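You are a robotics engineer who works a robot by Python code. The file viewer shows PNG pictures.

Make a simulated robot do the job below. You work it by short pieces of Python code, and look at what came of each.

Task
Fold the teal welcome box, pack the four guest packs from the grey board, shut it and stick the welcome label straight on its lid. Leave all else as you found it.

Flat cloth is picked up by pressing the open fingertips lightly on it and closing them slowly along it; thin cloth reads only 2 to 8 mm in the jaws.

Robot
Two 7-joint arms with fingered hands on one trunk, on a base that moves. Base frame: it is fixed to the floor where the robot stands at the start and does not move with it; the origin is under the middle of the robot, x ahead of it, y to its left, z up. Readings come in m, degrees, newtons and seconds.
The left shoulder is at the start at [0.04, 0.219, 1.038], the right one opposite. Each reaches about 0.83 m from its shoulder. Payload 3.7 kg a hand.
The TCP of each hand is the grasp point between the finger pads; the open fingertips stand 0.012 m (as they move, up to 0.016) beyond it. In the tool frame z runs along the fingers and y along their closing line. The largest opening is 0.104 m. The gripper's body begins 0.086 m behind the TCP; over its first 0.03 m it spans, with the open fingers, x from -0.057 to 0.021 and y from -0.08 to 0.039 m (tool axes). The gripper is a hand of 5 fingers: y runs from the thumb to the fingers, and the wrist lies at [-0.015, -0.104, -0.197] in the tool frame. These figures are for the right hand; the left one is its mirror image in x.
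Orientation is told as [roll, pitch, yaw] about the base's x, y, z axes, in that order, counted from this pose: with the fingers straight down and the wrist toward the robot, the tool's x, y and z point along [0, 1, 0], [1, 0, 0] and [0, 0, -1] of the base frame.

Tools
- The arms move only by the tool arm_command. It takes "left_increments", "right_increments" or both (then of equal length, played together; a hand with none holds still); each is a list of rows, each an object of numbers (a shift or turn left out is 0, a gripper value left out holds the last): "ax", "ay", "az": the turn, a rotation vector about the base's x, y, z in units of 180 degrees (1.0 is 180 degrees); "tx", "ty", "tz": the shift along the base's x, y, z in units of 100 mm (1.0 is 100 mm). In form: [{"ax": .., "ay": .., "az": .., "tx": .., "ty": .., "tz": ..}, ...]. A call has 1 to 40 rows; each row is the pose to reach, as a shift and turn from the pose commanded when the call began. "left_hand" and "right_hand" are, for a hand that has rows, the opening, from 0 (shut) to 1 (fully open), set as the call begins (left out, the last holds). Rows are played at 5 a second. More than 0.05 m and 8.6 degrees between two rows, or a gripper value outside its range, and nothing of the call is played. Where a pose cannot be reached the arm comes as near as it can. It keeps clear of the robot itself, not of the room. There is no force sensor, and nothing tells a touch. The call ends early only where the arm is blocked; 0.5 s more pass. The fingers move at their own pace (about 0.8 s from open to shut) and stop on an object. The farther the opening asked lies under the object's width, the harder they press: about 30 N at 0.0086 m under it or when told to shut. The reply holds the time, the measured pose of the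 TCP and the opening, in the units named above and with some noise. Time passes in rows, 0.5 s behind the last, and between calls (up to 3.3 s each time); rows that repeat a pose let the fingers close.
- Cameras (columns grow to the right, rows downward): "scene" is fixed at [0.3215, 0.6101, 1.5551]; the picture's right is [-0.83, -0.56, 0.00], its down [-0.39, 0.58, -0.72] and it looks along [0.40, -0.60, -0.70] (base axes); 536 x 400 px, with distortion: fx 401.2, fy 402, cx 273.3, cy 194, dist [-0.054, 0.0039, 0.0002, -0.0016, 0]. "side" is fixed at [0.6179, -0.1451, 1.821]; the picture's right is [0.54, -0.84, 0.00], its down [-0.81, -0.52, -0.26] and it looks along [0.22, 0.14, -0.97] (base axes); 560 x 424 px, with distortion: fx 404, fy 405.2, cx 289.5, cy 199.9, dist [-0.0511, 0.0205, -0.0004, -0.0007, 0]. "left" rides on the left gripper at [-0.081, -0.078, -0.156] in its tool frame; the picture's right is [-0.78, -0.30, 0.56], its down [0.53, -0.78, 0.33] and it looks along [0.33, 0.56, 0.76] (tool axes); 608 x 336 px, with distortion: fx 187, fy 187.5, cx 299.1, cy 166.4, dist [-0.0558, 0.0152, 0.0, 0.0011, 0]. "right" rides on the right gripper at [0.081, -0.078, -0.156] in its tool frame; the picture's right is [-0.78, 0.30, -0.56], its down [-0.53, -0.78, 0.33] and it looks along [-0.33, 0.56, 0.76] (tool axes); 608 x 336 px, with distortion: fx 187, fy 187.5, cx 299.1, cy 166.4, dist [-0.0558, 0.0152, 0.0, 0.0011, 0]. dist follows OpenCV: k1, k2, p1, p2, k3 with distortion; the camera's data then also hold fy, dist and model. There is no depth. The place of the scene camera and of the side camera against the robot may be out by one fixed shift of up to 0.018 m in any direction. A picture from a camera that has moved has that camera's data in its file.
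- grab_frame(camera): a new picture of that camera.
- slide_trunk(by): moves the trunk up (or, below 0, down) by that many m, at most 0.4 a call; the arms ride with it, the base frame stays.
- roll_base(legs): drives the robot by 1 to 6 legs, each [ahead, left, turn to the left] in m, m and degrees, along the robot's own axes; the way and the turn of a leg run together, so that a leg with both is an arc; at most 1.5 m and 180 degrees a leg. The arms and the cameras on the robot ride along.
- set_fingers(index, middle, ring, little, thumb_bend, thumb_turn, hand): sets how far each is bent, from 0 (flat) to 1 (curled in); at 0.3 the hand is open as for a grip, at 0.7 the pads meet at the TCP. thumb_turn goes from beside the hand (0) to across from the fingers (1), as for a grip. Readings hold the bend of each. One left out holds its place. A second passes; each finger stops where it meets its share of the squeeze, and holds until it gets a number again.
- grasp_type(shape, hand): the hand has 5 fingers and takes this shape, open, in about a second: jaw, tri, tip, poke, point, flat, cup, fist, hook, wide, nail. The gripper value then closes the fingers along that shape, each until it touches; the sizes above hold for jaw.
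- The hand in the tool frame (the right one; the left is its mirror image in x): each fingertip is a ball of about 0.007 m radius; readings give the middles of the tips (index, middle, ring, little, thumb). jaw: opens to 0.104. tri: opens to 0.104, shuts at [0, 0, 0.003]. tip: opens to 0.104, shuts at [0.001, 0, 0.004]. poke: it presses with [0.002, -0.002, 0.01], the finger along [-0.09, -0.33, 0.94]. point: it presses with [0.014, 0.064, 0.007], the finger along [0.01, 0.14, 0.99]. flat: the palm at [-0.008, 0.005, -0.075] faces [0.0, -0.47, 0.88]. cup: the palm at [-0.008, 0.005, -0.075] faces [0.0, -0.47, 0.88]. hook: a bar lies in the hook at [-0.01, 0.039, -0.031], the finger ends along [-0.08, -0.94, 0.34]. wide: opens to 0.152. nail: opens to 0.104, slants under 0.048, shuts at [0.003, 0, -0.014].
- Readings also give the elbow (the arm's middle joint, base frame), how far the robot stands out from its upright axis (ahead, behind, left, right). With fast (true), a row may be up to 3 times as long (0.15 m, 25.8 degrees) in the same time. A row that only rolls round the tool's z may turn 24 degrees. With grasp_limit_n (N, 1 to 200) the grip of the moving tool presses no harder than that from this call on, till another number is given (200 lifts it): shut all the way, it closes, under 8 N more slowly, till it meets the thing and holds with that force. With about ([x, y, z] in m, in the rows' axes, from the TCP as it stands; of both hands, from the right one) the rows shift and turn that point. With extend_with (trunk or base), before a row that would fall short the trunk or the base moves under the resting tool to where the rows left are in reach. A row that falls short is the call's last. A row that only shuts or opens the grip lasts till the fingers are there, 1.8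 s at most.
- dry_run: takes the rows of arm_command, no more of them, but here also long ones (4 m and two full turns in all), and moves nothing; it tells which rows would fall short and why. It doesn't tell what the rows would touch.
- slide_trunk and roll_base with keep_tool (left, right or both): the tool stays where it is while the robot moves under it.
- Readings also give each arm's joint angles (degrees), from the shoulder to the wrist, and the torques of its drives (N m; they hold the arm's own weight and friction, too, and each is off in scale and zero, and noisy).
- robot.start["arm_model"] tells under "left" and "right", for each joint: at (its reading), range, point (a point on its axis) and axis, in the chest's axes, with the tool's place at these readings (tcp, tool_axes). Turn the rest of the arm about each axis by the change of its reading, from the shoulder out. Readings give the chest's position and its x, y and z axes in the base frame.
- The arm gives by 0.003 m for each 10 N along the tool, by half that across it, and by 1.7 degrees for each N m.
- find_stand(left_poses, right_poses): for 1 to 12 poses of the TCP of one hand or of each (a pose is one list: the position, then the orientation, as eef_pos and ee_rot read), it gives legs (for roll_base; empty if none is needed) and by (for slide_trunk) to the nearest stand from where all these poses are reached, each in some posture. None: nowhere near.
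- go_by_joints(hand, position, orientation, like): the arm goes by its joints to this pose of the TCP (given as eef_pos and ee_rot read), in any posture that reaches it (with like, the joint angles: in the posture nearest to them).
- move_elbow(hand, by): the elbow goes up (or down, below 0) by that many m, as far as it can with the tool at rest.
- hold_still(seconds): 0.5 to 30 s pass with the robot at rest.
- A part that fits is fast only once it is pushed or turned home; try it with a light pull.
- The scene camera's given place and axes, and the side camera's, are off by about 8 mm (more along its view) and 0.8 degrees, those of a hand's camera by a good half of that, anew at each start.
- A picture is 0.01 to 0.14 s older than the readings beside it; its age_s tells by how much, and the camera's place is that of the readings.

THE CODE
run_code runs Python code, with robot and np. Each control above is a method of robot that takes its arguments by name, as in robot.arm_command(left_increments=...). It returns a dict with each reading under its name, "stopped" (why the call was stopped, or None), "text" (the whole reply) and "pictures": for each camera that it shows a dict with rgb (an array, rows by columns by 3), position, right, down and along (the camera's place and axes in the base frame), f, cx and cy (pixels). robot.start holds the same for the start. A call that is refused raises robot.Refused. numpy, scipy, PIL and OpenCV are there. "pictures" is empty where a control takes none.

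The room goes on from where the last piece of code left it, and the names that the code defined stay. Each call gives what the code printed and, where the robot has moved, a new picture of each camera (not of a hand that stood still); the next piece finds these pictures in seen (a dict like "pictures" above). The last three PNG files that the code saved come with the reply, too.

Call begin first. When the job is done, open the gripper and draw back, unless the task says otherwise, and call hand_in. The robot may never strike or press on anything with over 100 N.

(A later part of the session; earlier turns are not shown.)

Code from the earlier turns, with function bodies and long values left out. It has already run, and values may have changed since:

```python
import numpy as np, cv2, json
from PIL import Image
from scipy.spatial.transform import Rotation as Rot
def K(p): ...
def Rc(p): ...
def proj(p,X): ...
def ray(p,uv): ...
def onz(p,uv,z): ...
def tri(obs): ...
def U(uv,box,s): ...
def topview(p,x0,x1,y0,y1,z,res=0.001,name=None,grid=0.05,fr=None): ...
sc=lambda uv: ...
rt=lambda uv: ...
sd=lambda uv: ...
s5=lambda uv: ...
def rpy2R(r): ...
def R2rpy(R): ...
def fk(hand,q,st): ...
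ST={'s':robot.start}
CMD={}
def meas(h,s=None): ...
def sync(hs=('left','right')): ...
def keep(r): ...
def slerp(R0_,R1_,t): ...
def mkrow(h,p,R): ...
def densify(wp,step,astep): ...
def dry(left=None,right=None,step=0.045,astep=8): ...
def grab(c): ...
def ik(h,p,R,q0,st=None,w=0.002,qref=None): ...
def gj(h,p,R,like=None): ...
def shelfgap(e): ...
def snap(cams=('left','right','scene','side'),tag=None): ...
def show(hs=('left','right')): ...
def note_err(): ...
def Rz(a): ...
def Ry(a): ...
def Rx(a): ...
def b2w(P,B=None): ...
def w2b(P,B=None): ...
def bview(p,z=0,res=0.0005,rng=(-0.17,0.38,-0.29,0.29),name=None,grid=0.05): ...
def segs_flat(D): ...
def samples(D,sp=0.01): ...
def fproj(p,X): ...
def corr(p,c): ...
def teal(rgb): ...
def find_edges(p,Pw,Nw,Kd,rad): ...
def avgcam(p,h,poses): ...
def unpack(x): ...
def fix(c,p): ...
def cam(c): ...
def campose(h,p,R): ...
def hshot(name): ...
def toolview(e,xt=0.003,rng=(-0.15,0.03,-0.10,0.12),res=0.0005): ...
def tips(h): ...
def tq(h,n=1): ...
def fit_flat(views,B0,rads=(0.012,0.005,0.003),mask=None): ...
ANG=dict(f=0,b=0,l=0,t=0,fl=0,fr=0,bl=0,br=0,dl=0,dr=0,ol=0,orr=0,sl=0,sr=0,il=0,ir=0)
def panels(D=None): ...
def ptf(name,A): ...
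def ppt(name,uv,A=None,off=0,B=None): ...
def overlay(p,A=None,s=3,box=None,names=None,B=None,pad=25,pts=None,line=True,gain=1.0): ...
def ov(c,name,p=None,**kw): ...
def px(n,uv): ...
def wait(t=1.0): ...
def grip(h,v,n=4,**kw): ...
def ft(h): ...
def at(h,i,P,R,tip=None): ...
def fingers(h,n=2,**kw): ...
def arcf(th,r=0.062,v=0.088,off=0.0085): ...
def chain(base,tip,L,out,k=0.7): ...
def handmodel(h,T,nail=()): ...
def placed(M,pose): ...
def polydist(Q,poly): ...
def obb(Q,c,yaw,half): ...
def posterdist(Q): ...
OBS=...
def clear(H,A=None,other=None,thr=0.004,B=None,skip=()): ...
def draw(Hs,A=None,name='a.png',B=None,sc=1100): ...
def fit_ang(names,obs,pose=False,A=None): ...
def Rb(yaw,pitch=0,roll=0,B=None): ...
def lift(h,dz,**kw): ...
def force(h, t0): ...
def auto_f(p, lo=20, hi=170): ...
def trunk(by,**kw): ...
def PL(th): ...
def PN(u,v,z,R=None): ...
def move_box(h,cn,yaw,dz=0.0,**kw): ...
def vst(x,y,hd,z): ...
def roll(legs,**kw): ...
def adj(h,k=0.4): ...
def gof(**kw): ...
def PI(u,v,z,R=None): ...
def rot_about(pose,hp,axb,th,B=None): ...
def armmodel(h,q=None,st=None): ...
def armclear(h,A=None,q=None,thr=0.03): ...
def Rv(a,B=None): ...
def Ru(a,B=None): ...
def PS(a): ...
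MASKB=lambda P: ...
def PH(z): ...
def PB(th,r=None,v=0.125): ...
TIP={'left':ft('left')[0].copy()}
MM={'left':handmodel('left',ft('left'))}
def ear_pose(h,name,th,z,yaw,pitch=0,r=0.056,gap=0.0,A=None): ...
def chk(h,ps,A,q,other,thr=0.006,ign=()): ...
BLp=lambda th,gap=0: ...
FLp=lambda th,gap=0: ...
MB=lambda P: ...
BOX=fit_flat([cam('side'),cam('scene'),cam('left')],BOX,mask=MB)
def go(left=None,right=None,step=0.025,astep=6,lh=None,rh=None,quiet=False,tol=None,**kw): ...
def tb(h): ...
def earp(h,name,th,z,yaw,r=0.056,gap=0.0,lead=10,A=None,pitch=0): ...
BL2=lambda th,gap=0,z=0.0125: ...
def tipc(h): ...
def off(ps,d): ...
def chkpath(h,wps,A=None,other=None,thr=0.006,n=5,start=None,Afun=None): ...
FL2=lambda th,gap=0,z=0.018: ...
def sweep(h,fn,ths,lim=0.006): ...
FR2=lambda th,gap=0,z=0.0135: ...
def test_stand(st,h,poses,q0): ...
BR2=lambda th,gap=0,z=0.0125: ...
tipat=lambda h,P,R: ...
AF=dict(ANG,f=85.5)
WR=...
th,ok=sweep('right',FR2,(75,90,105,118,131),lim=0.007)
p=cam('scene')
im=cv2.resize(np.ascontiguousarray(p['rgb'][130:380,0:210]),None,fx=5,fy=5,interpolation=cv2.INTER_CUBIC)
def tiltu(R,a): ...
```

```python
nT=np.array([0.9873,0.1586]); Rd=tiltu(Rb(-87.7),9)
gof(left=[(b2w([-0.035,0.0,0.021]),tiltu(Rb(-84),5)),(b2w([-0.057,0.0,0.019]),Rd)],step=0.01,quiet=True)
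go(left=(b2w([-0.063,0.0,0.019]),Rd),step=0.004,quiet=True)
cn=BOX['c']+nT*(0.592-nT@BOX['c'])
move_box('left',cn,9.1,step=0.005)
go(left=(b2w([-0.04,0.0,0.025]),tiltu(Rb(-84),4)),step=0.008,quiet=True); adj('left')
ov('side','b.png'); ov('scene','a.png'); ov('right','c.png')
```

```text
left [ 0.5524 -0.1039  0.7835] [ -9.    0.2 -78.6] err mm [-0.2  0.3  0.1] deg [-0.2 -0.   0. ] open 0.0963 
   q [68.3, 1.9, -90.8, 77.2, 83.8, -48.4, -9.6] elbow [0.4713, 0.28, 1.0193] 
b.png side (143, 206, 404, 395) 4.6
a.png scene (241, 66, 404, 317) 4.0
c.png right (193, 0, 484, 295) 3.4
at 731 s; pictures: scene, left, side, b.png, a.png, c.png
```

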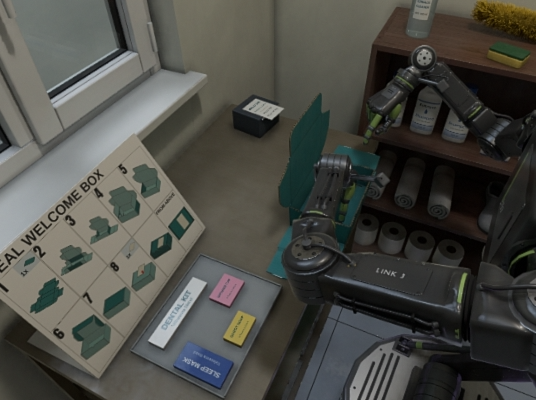

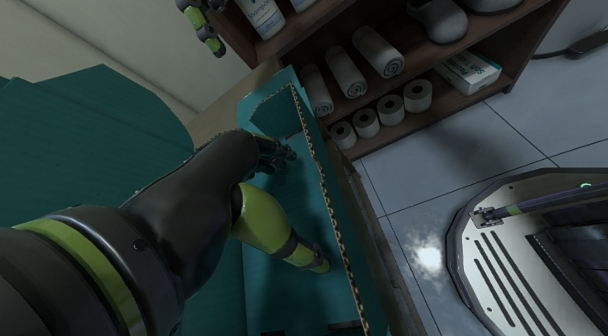

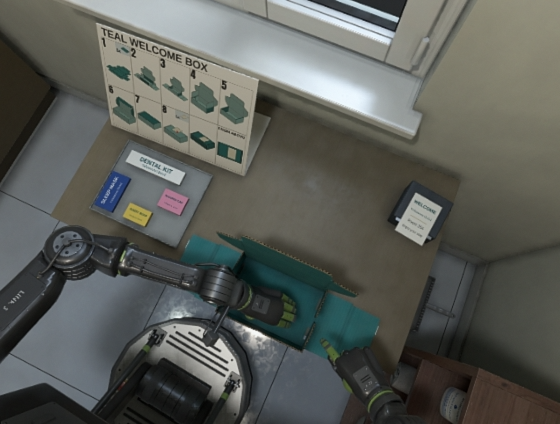

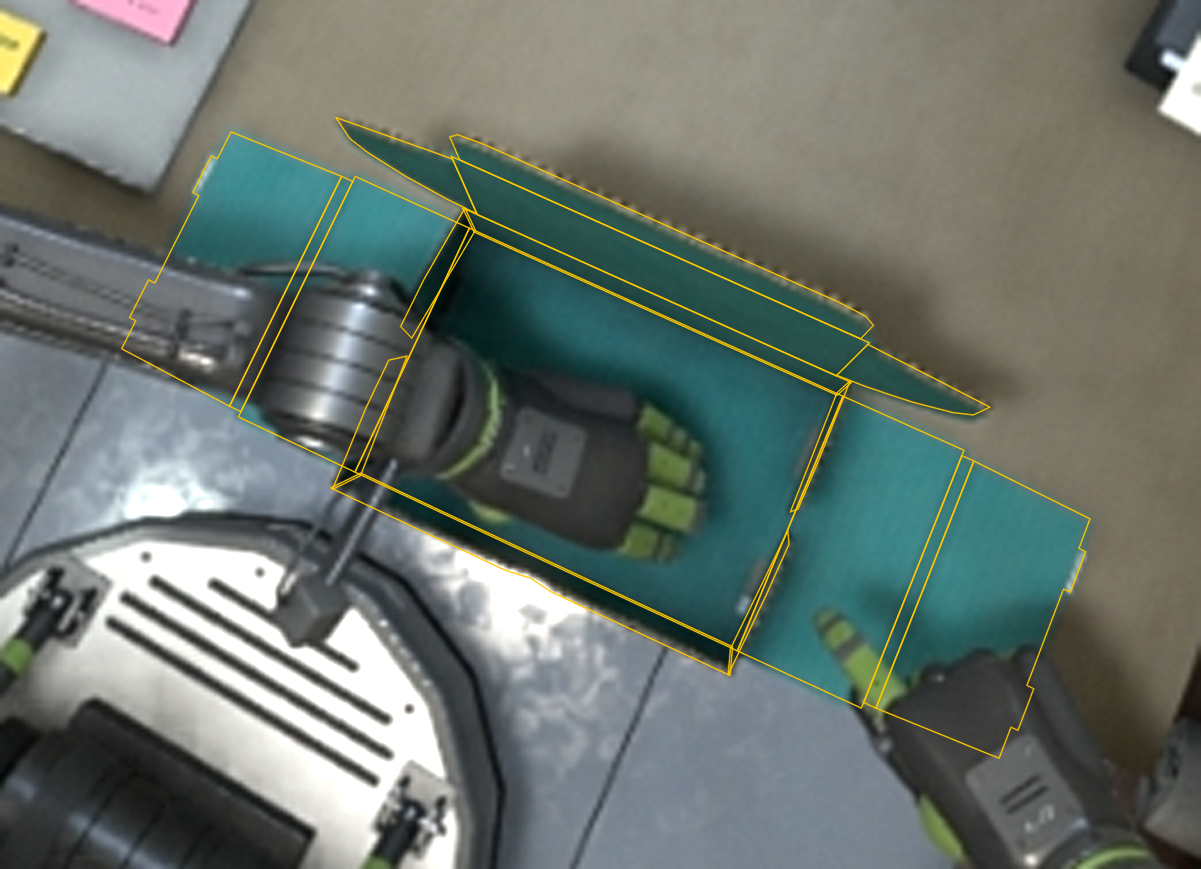

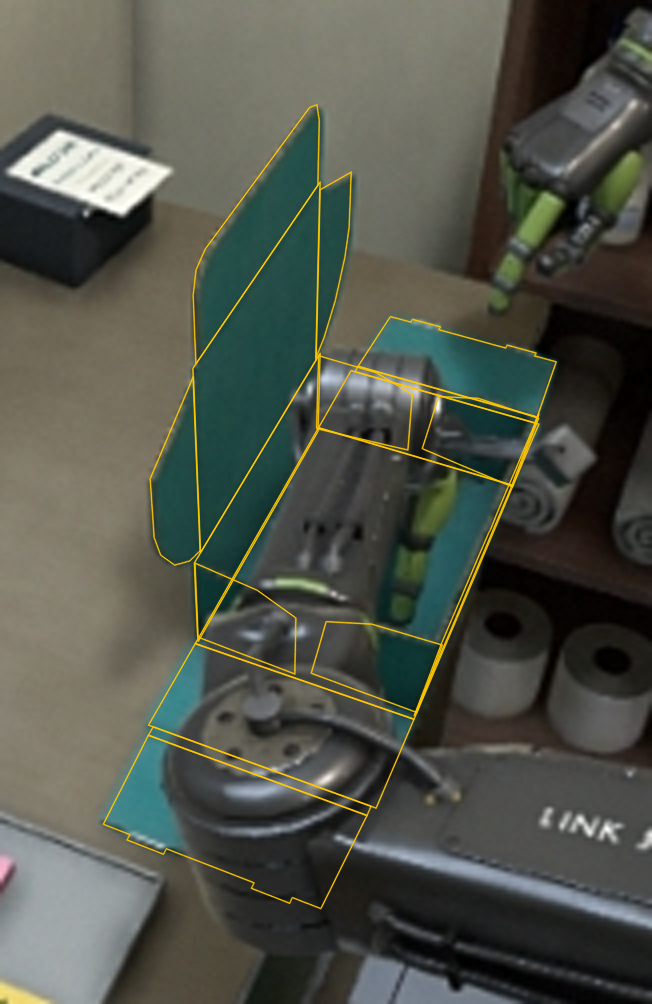

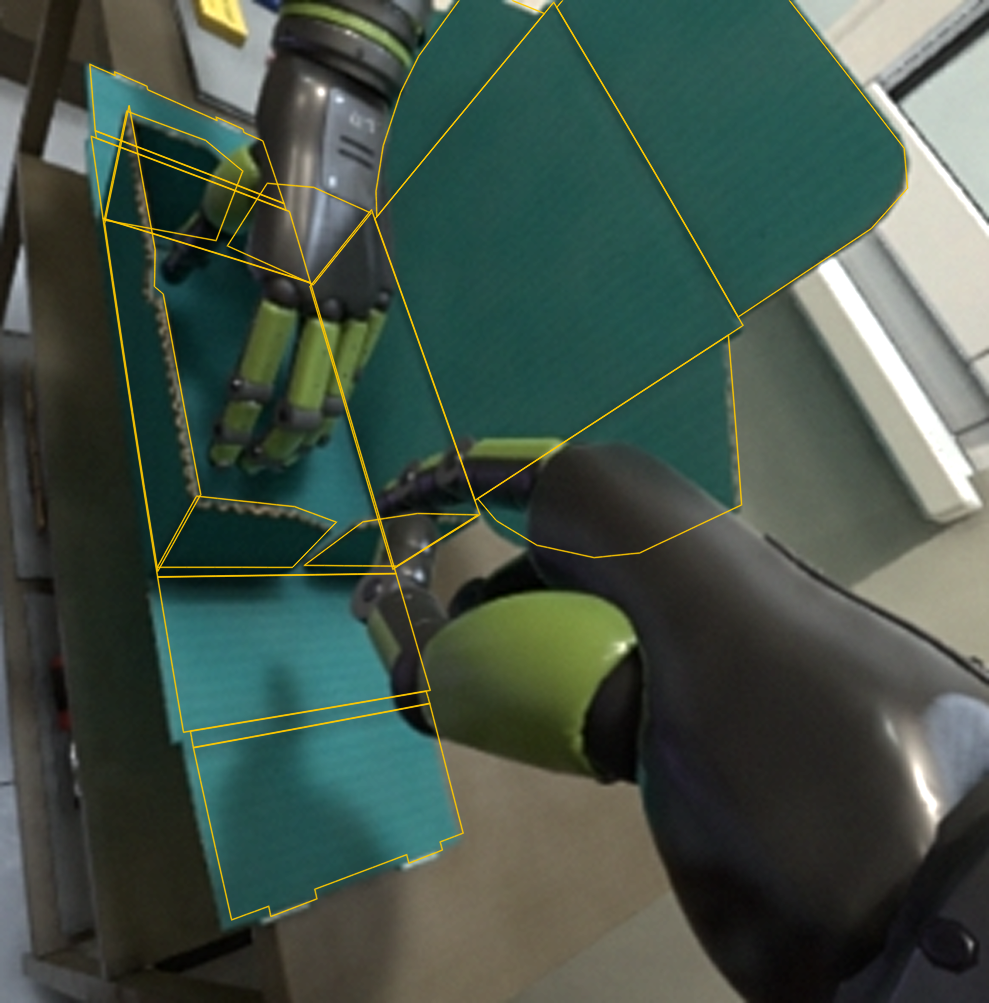

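```python
gof(right=(np.array([0.50,-0.31,0.89]),Rb(25,-15)))
roll([[-0.11,-0.02,0]],keep_tool='both')
gof(left=(b2w([-0.008,0.02,0.02]),Rb(-76)),step=0.012,quiet=True)
t0L=tq('left').copy()
for z in (0.010,0.003,-0.001):
    go(left=(b2w([-0.008,0.02,z]),Rb(-76,-0.7)),quiet=True,tol=0.018); print(z,force('left',t0L))
print(tb('left').round(4))
print(fingers('right',3,index=0.0,middle=1,ring=1,little=1).round(4))
print({k:v for k,v in ST['s'].items() if 'bend' in k or 'finger' in k})
```

```text
right [ 0.5005 -0.3104  0.8896] [  0.3 -15.2  33.7] err mm [ 0.5 -0.4 -0.4] deg [ 0.4 -0.  -0.3] open 0.0961 
   q [-14.7, 28.8, 49.2, 127.8, 77.4, -90.6, -33.2] elbow [0.1615, -0.3376, 0.8692] gap 0.171
base [0.0369 0.0188 4.4   ] [0.0399, 0.0136, 1.1356]
left [ 0.573  -0.1015  0.7905] [ -4.    0.5 -75. ] err mm [-3.  -0.4  0.9] deg [ 0.   0.  -0.1] open 0.0963 
   q [69.8, -6.2, -81.5, 45.1, 92.2, -53.7, -36.0] elbow [0.3607, 0.2042, 1.0303] 
right [ 0.4974 -0.3096  0.8884] [  0.1 -15.   34.1] err mm [-2.8  0.6 -1.4] deg [0.  0.1 0.1] open 0.0961 
   q [3.4, 34.7, 26.7, 115.4, 66.3, -83.9, -27.6] elbow [0.1444, -0.3837, 0.8845] gap 0.129
0.01 [-0.3  0.3 -0. ]
0.003 [ 0.5 -1.1 -8.4]
-0.001 [ -0.3  -1.1 -12.2]
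[[-0.0001 -0.0382  0.0076]
 [ 0.0165 -0.0336  0.0074]
 [ 0.0316 -0.0304  0.0088]
 [ 0.0467 -0.0236  0.0276]
 [-0.023   0.0784  0.0043]]
[[ 0.0125  0.0956 -0.0252]
 [-0.0097 -0.0088 -0.0576]
 [-0.0245 -0.0083 -0.0631]
 [-0.0367 -0.0093 -0.0669]
 [ 0.0176  0.0311 -0.0268]]
{'left_bend': [0.31, 0.29, 0.3, 0.31, 0.38, 0.97], 'left_fingertips': [[-0.0059, 0.0582, 0.002], [0.0116, 0.0609, 0.0044], [0.0267, 0.0582, 0.001], [0.0431, 0.0559, -0.0178], [0.0002, -0.058, 0.001]], 'right_bend': [0.0, 1.0, 1.0, 1.0, 0.99, 0.87], 'right_fingertips': [[0.0125, 0.0956, -0.0252], [-0.0097, -0.0088, -0.0576], [-0.0245, -0.0083, -0.0631], [-0.0367, -0.0093, -0.0669], [0.0176, 0.0311, -0.0268]]}
at 745 s; pictures: scene, right, left, side
```

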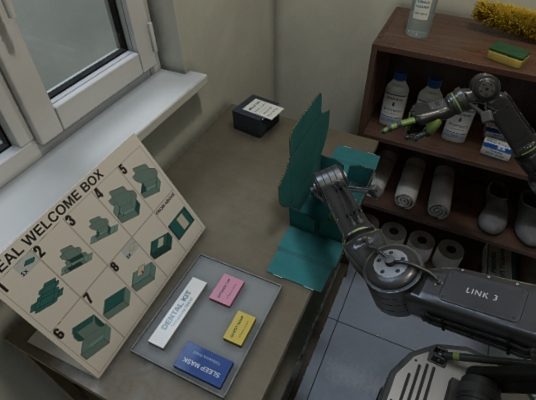

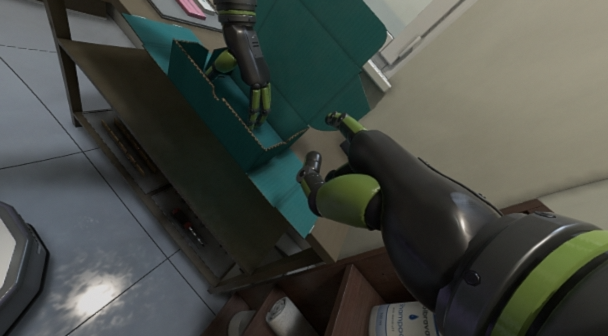

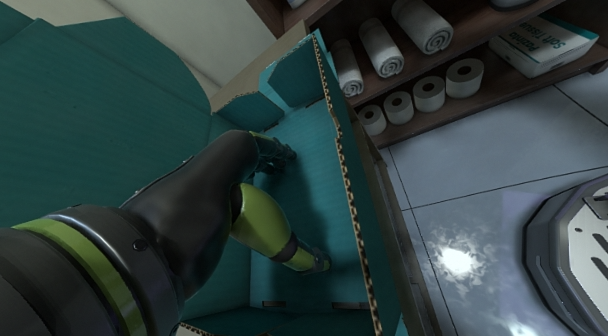

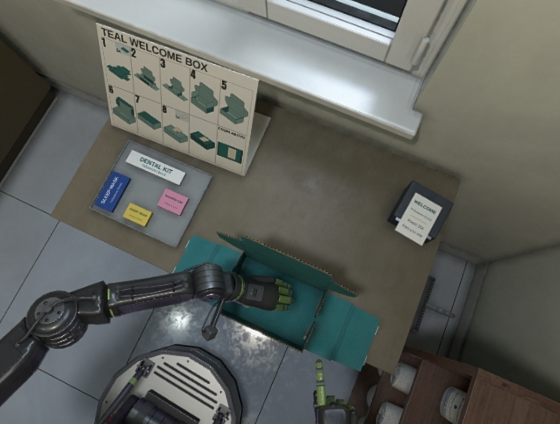

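```python
TIP['right']=ft('right')[0].copy(); MM['right']=handmodel('right',ft('right'))
def sideA(h,th,ph,A=None):
    A=dict(A or ANG)
    A.update({'orr':th,'sr':ph*0.52,'ir':ph*0.48} if h=='right' else {'ol':th,'sl':ph*0.52,'il':ph*0.48}); return A
def barp(h,th,ph,u,gap=0.0,rf=0.042,yaw=4,pitch=-40):
    s=-1 if h=='right' else 1
    P=ppt('ir' if s<0 else 'il',[(u,s*(0.1936+rf))],sideA(h,th,ph),-0.0095-gap)[0]
    return at(h,0,P,Rb(-s*yaw,pitch),TIP[h])
SEQ=[(0,0,-0.056),(5,2,-0.056),(10,5,-0.054),(15,9,-0.046),(22,13,-0.040),(35,18,-0.036),(50,20,-0.034),(65,20,-0.034),(80,21,-0.034),(90,24,-0.034),(90,40,-0.034),(90,55,-0.034),(90,70,-0.034)]
oth=placed(MM['left'],meas('left')); q=np.array(ST['s']['right_joint angles'])
for th,ph,u in SEQ:
    q,c_,e=chk('right',barp('right',th,ph,u),sideA('right',th,ph),q,oth,thr=0.008); print(th,ph,np.round(q),c_,e, clear(oth,sideA('right',th,ph),thr=0.012,skip=('base','table')))
p_in=barp('right',0,0,-0.056,0.008); p_out=off(p_in,[-0.045,0,0]); p_up=off(p_in,[-0.06,0,0.09])
chkpath('right',[p_up,p_out,p_in],other=oth,thr=0.012)
```

```text
Traceback (most recent call last):
  File "code109", line 12, in <module>
    q,c_,e=chk('right',barp('right',th,ph,u),sideA('right',th,ph),q,oth,thr=0.008); print(th,ph,np.round(q),c_,e, clear(oth,sideA('right',th,ph),thr=0.012,skip=('base','table')))
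           ~~~^^^^^^^^^^^^^^^^^^^^^^^^^^^^^^^^^^^^^^^^^^^^^^^^^^^^^^^^^^^^^^^^^^^^
  File "code75", line 9, in chk
    q=ik(h,*ps,q); c=clear(placed(MM[h],ps),A,other,thr=thr); c.update(clear(armmodel(h,q[0]),A,other,thr=0.02))
                     ~~~~~^^^^^^^^^^^^^^^^^^^^^^^^^^^^^^^^^^
  File "code32", line 58, in clear
    if o not in skip: add(fn(S[:,:3]),o)
                          ~~^^^^^^^^^
  File "code32", line 43, in <lambda>
    OBS={'table':lambda Q:obb(Q,np.r_[(nT*0.547+vT*-0.529)[:2]+(nT*0.27+vT*0.49)[:2],ZT-0.012],9.1,[0.27,0.49,0.012]),
                                       ~~~~~~~~^~~~~~~~~~
ValueError: operands could not be broadcast together with shapes (2,) (3,)
at 745 s; pictures: none, as the robot has not moved
```

```python
nT=np.array([0.9873,0.1586,0.]); print(list(OBS))
q=np.array(ST['s']['right_joint angles'])
for th,ph,u in SEQ:
    q,c_,e=chk('right',barp('right',th,ph,u),sideA('right',th,ph),q,oth,thr=0.008); print(th,ph,np.round(q),c_,e, clear(oth,sideA('right',th,ph),thr=0.012,skip=('base','table')))
p_in=barp('right',0,0,-0.056,0.008); p_out=off(p_in,[-0.045,0,0]); p_up=off(p_in,[-0.06,0,0.09])
chkpath('right',[p_up,p_out,p_in],other=oth,thr=0.012)
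```

```text
['table', 'poster', 'tray', 'holder', 'shelf', 'sill']
0 0 [  2.   5.  43.  76.  82. -52. -91.] {'idx2:ir': -7.1, 'idxT:ir': -7.1, 'idxT:table': 3.9} (np.float64(0.0), np.float64(0.273)) {}
5 2 [  2.   5.  43.  79.  81. -52. -88.] {'idx2:ir': -6.9, 'idxT:ir': -6.9, 'idxT:table': 4.9} (np.float64(0.0), np.float64(0.274)) {}
10 5 [  1.   5.  42.  82.  79. -52. -84.] {'idx2:ir': -6.5, 'idxT:ir': -6.5} (np.float64(0.0), np.float64(0.274)) {}
15 9 [  2.   5.  41.  84.  77. -51. -81.] {'idx2:ir': -7.2, 'idxT:ir': -6.0} (np.float64(0.0), np.float64(0.274)) {}
22 13 [  2.   5.  40.  88.  74. -51. -76.] {'idx1:ir': 2.3, 'idx2:ir': -6.9, 'idxT:ir': -5.1} (np.float64(0.0), np.float64(0.276)) {}
35 18 [  2.   3.  39.  95.  68. -52. -69.] {'idx1:ir': -0.4, 'idx2:ir': -4.2, 'idxT:ir': -3.3} (np.float64(0.0), np.float64(0.286)) {}
50 20 [  1.   0.  37. 102.  62. -53. -62.] {'idx1:ir': 0.6, 'idx2:ir': -1.3, 'idxT:ir': -1.3} (np.float64(0.0), np.float64(0.303)) {}
65 20 [  0.  -3.  36. 108.  56. -53. -58.] {'idx1:ir': 3.3, 'idx2:ir': 0.6, 'idxT:ir': 0.5} (np.float64(0.0), np.float64(0.324)) {}
80 21 [ -1.  -8.  33. 112.  52. -53. -56.] {'thT:orr': 7.2, 'thT:sr': 7.0, 'idx1:ir': 6.2, 'idx2:ir': 2.5, 'idxT:ir': 0.5, 'thT:ir': 6.8} (np.float64(0.0), np.float64(0.35)) {}
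90 24 [ -2. -11.  31. 114.  49. -52. -56.] {'thT:f': 1.4, 'thT:fr': 7.2, 'idx2:ir': 4.0, 'idxT:ir': 0.5} (np.float64(0.0), np.float64(0.37)) {}
90 40 [ -3. -13.  30. 114.  48. -51. -57.] {'mid1:f': 7.1, 'mid2:f': 7.1, 'thT:f': -2.4, 'mid1:fr': 7.2, 'mid2:fr': 7.2, 'idx2:ir': 5.5, 'idxT:ir': 0.5} (np.float64(0.0), np.float64(0.38)) {}
90 55 [ -3. -14.  29. 114.  48. -49. -59.] {'mid1:f': 6.2, 'mid2:f': 6.2, 'thT:f': -4.0, 'mid1:fr': 6.7, 'mid2:fr': 6.7, 'idx2:ir': 6.5, 'idxT:ir': 0.5} (np.float64(0.0), np.float64(0.388)) {}
90 70 [ -4. -15.  28. 113.  48. -48. -61.] {'mid1:f': 7.2, 'mid2:f': 7.2, 'thT:f': -3.0, 'idx2:ir': 7.1, 'idxT:ir': 0.5} (np.float64(0.0), np.float64(0.393)) {}
0 [-11, 7, 43, 100, 81, -53, -71] {} ik 0.0 0.272
1 [-5, 5, 44, 80, 89, -52, -93] {} ik 0.0 0.277
2 [2, 7, 41, 74, 86, -50, -93] {'idx2:ir': 0.9, 'idxT:ir': 0.9, 'idxT:table': 3.9} ik 0.0 0.266
at 745 s; pictures: none, as the robot has not moved
```

```python
SEQ=[(0,0,-0.057),(5,2,-0.057),(10,5,-0.054),(15,9,-0.046),(22,13,-0.042),(35,18,-0.040),(50,20,-0.040),(65,20,-0.040),(80,21,-0.042),(90,24,-0.045),(90,40,-0.046),(90,55,-0.046),(90,70,-0.046)]
BP=lambda h,th,ph,u,gap=0: barp(h,th,ph,u,gap,pitch=np.interp(th,[0,30,80],[-45,-43,-38]))
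p_in=BP('right',0,0,-0.057,0.009); p_out=off(p_in,[-0.045,0,0]); p_up=off(p_in,[-0.06,0,0.09])
gof(right=[p_up]); gof(right=[p_out],step=0.015); gof(right=[p_in],step=0.008)
print(tb('right')[0].round(4))
ov('side','b.png'); ov('right','c.png',box=(150,0,480,300))
```

```text
right [ 0.4857 -0.3707  0.7533] [ -0.1 -45.2  12.8] err mm [-5.1 -1.8  2.8] deg [-0.  -0.2 -0.4] open 0.0504 
   q [-13.8, 8.7, 40.3, 96.7, 93.4, -47.3, -80.9] elbow [0.0382, -0.2634, 0.8279] gap 0.266
right [ 0.5045 -0.3638  0.6596] [ -0.3 -45.1  13.4] err mm [-1.2  2.7 -0.9] deg [-0.2 -0.1  0.1] open 0.0504 
   q [-8.7, 11.0, 33.8, 74.3, 109.5, -45.5, -105.4] elbow [0.0719, -0.2726, 0.8293] gap 0.251
right [ 0.5478 -0.3592  0.659 ] [ -0.2 -44.9  13.3] err mm [-2.3  0.2 -1.5] deg [-0.2  0.1  0.1] open 0.0504 
   q [-1.4, 12.4, 31.6, 67.6, 107.4, -44.0, -105.8] elbow [0.1103, -0.2779, 0.8315] gap 0.239
[-0.0591 -0.2348 -0.0201]
b.png side (143, 206, 404, 395) 4.6
c.png right (150, 0, 480, 300) 3.3
at 753 s; pictures: scene, right, side, b.png, c.png
```

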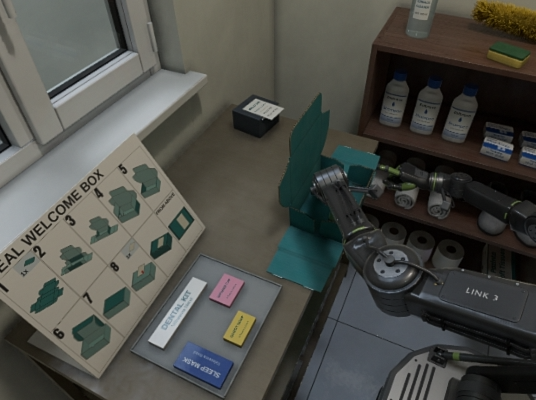

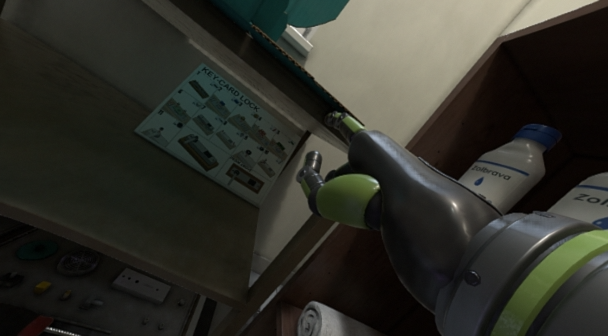

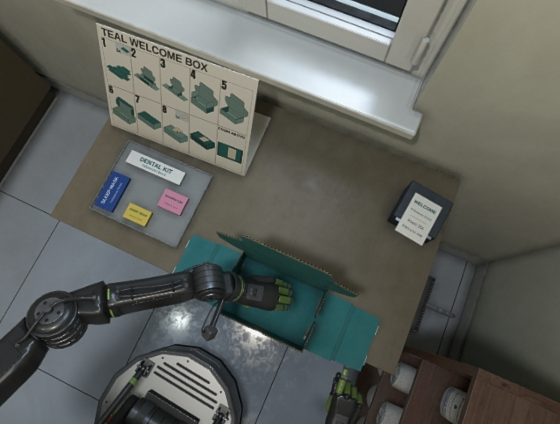

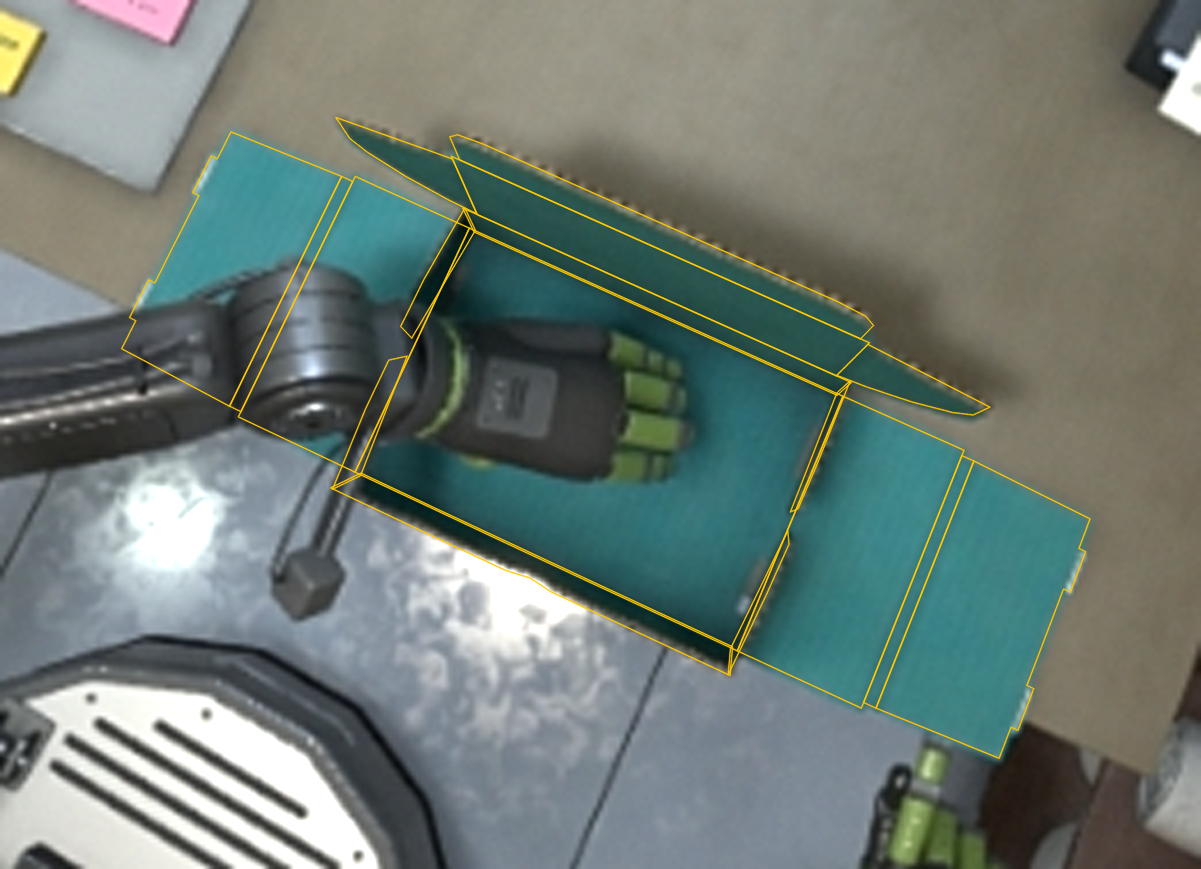

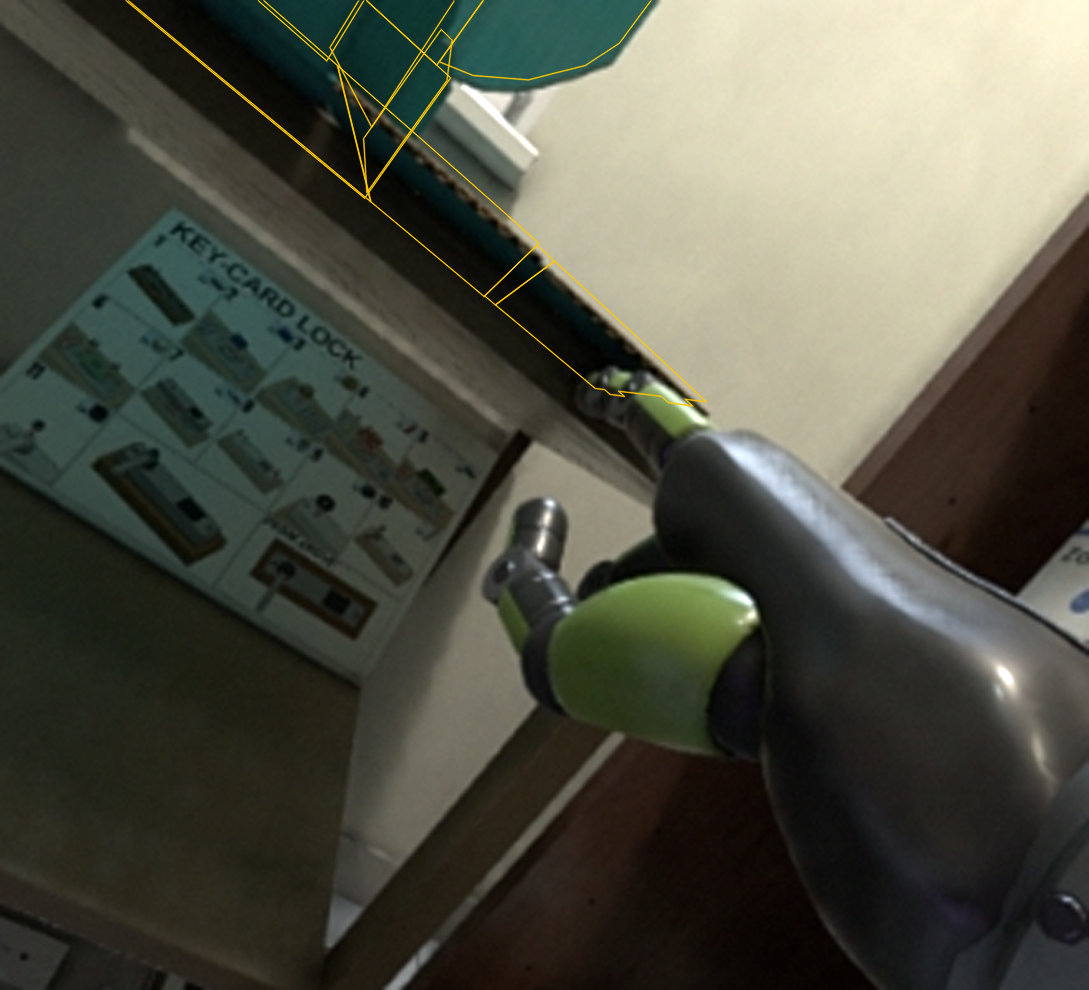

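```python
go(right=[BP('right',*s_) for s_ in SEQ[:6]],step=0.008); print((tb('right')[0]-tipc('right')).round(4))
A=sideA('right',35,18)
ov('side','b.png',A=A); ov('right','c.png',A=A,box=(150,0,480,300)); ov('scene','a.png',A=A)
```

```text
right [ 0.5584 -0.3316  0.7539] [ -0.1 -42.5  12.9] err mm [-1.   1.4 -1.2] deg [-0.1 -0.  -0.3] open 0.0453 
   q [-9.7, 20.9, 19.9, 93.5, 88.0, -28.1, -67.4] elbow [0.0746, -0.3208, 0.846] gap 0.203
[ 0.0002 -0.0043 -0.0106]
b.png side (143, 206, 396, 394) 4.7
c.png right (150, 0, 480, 300) 3.3
a.png scene (241, 66, 407, 317) 4.0
at 761 s; pictures: scene, right, side, b.png, c.png, a.png
```

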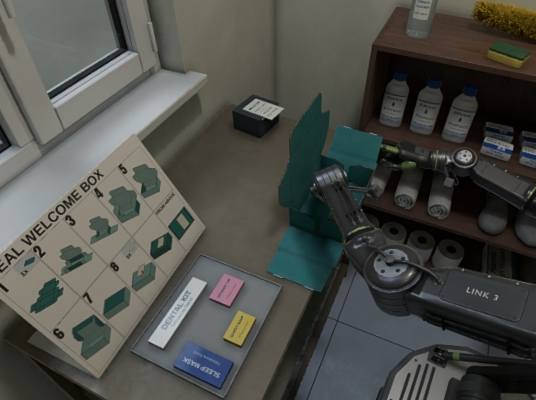

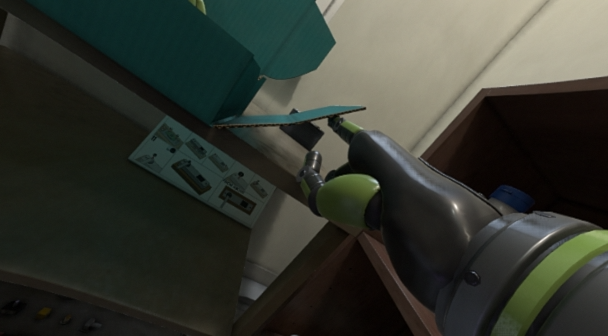

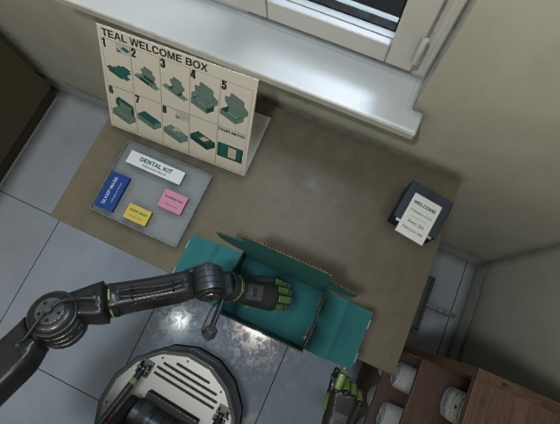

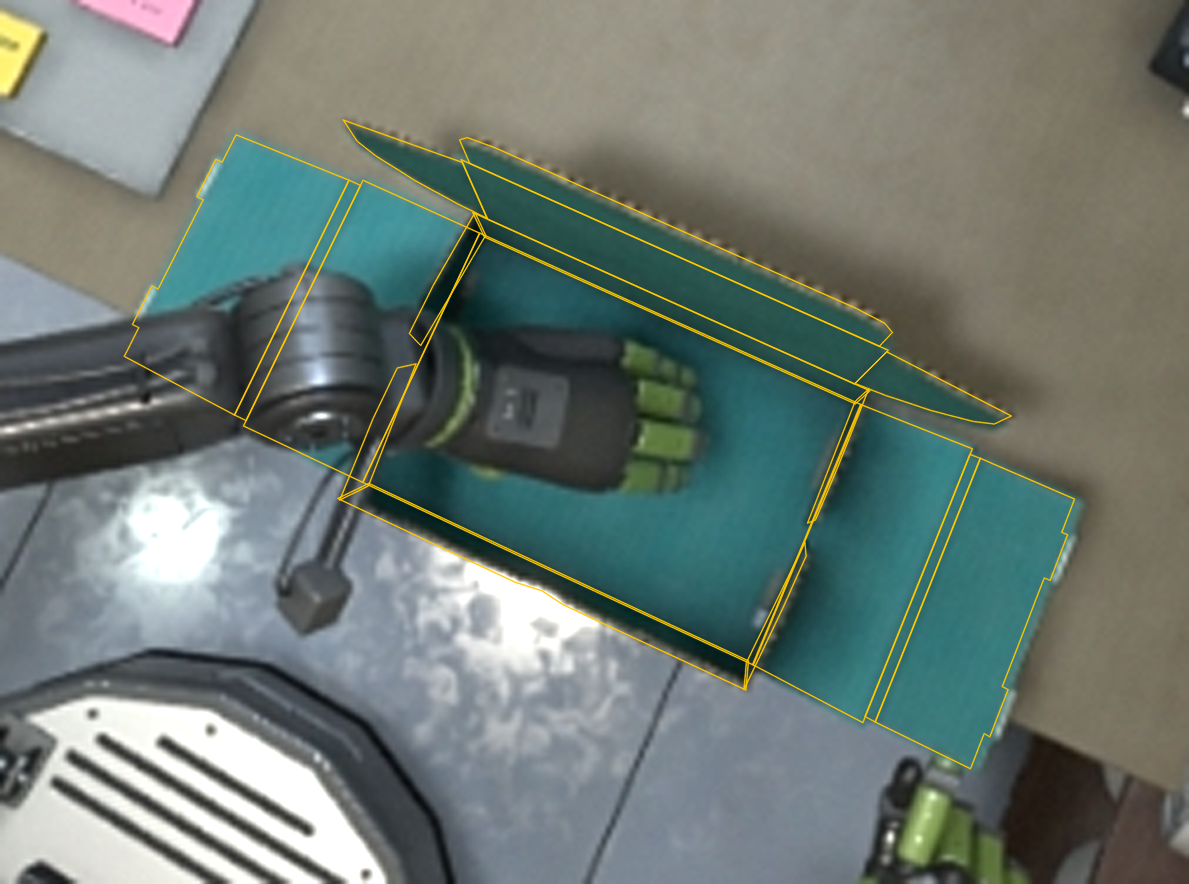

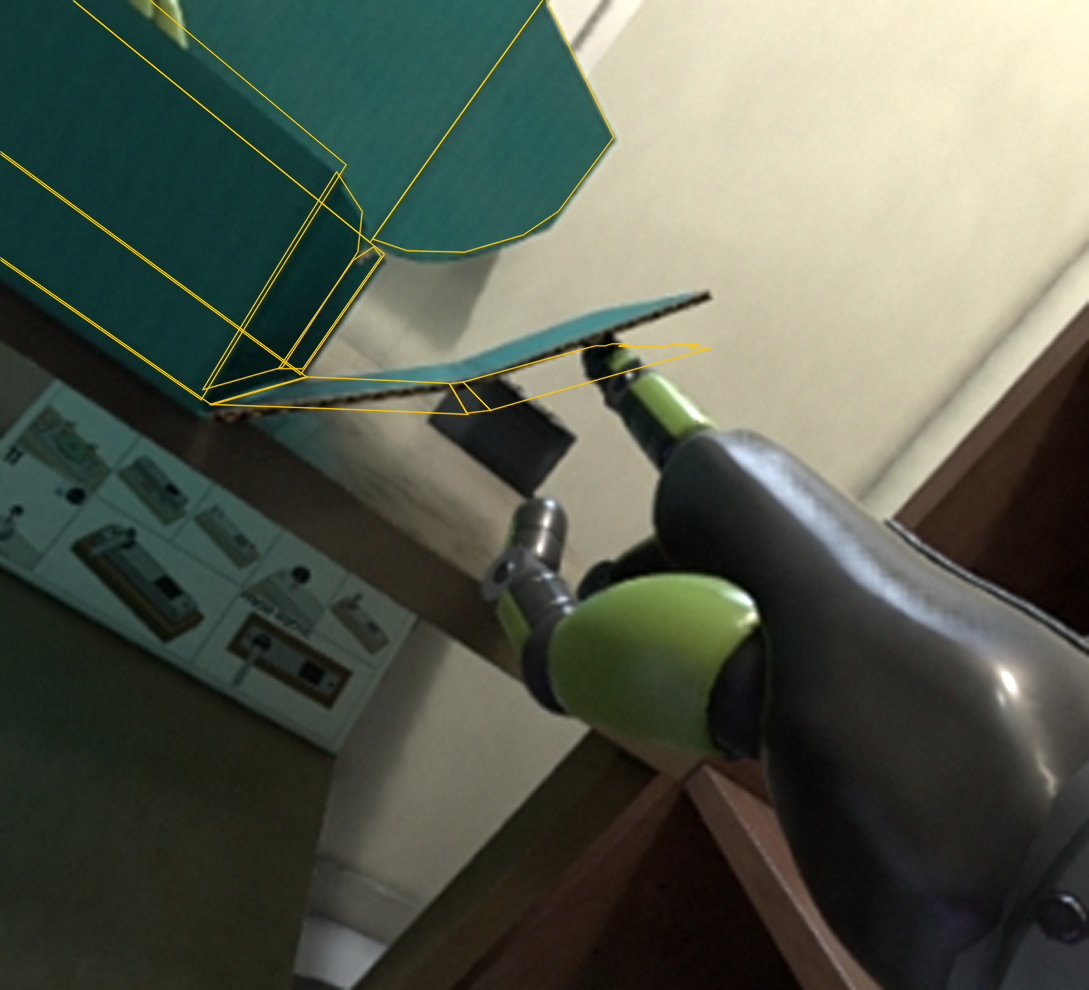

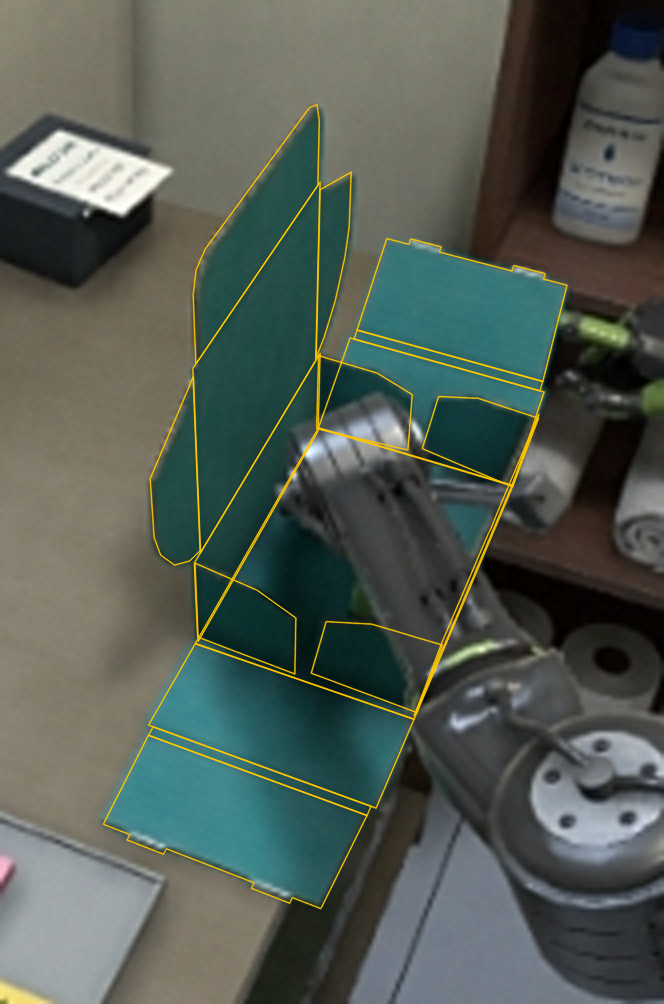

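```python
go(right=[BP('right',*s_) for s_ in SEQ[6:10]],step=0.008); print((tb('right')[0]-tipc('right')).round(4), ST['s']['right_bend'])
A=sideA('right',90,24)
ov('side','b.png',A=A); ov('right','c.png',A=A,box=(150,0,480,300)); ov('scene','a.png',A=A)
```

```text
right [ 0.5312 -0.231   0.8057] [  0.1 -37.9  13.1] err mm [-0.1 -1.5 -0.1] deg [0.1 0.1 0.1] open 0.0554 
   q [-12.8, 12.4, 13.8, 117.1, 41.8, -35.1, -26.0] elbow [0.0493, -0.2749, 0.829] gap 0.253
[ 0.0002 -0.0013  0.0078] [0.0, 1.0, 1.0, 1.0, 0.99, 0.87]
b.png side (143, 206, 382, 377) 5.0
c.png right (150, 0, 480, 300) 3.3
a.png scene (241, 66, 400, 317) 4.0
at 768 s; pictures: scene, right, side, b.png, c.png, a.png
```

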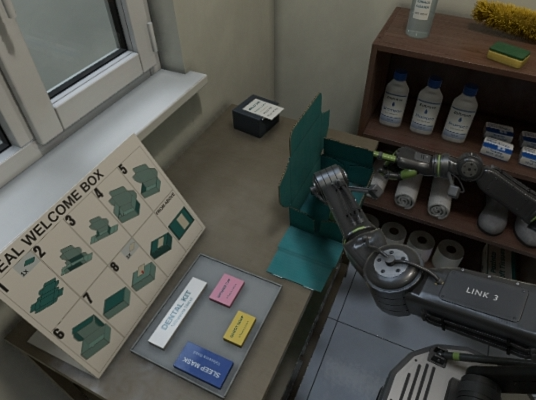

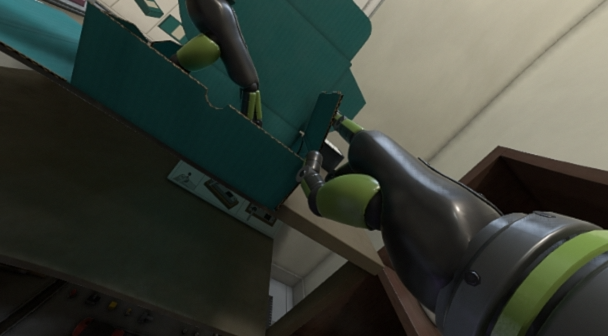

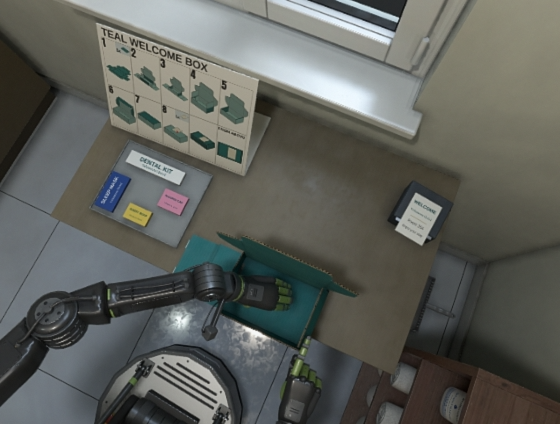

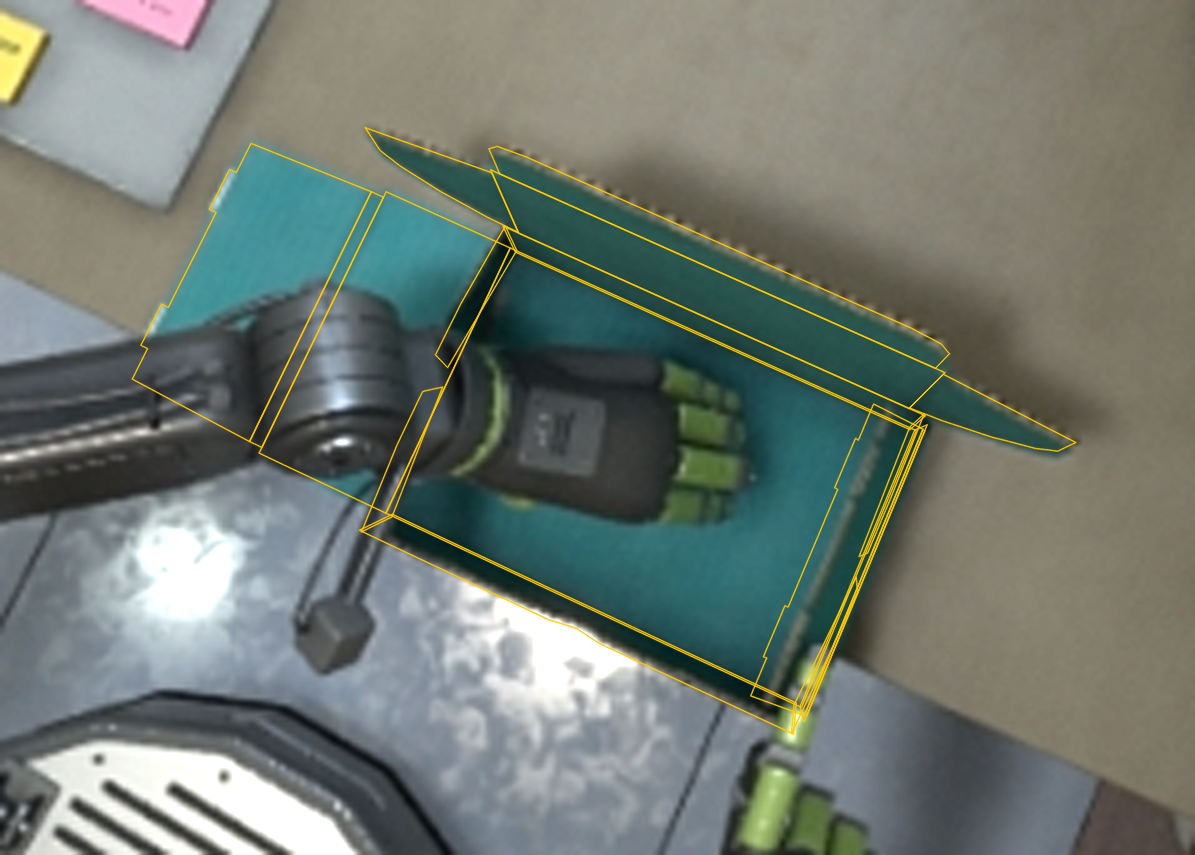

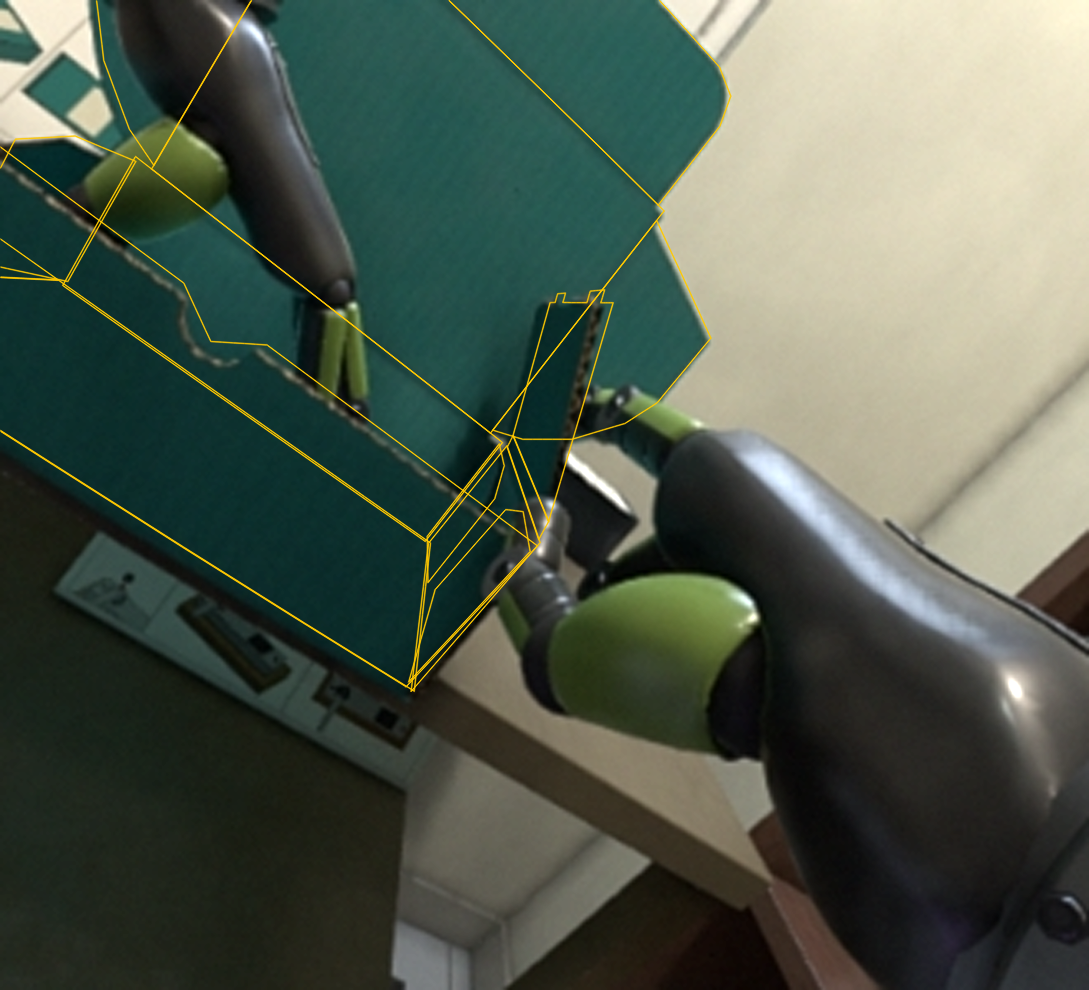

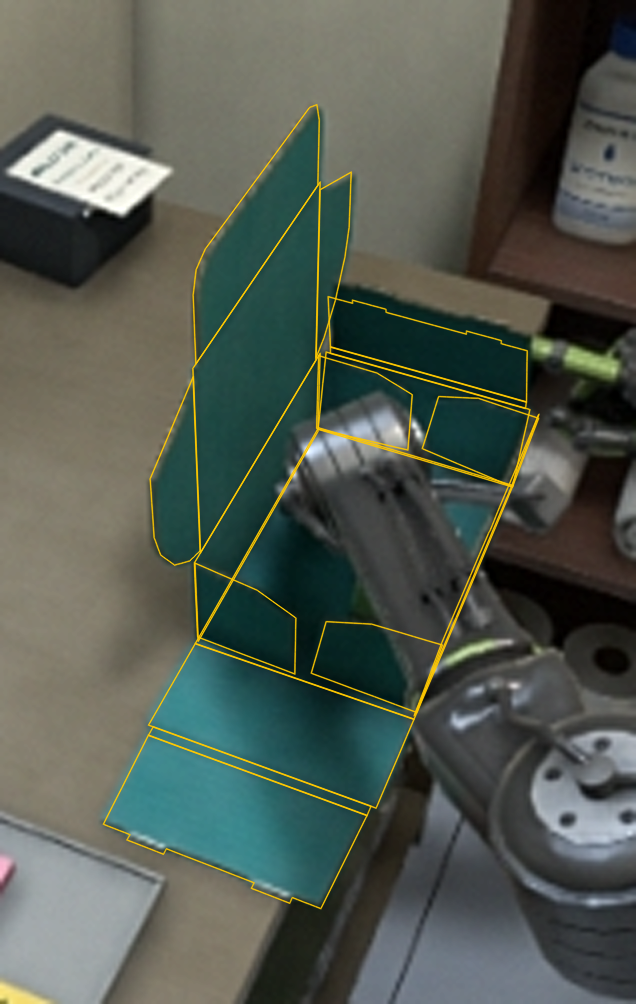

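```python
go(right=[BP('right',90,ph,-0.049) for ph in (40,55,70,80)],step=0.006); print((tb('right')[0]-tipc('right')).round(4), ST['s']['right_bend'])
A=sideA('right',90,60)
ov('side','b.png',A=A); ov('right','c.png',A=A,box=(200,20,420,240)); ov('left','a.png',A=A,box=(180,0,420,200))
```

```text
right [ 0.5209 -0.1963  0.7778] [  0.  -38.3  13.4] err mm [-1.1  0.4 -0.4] deg [ 0.1 -0.3  0.3] open 0.0528 
   q [-15.8, 12.0, 6.7, 116.0, 34.0, -27.4, -20.8] elbow [0.0366, -0.271, 0.8338] gap 0.259
[-0.0004 -0.0102  0.0014] [0.0, 1.0, 1.0, 1.0, 0.99, 0.87]
b.png side (143, 206, 382, 377) 5.0
c.png right (200, 20, 420, 240) 4.5
a.png left (180, 0, 420, 200) 5.0
at 774 s; pictures: scene, right, side, b.png, c.png, a.png
```

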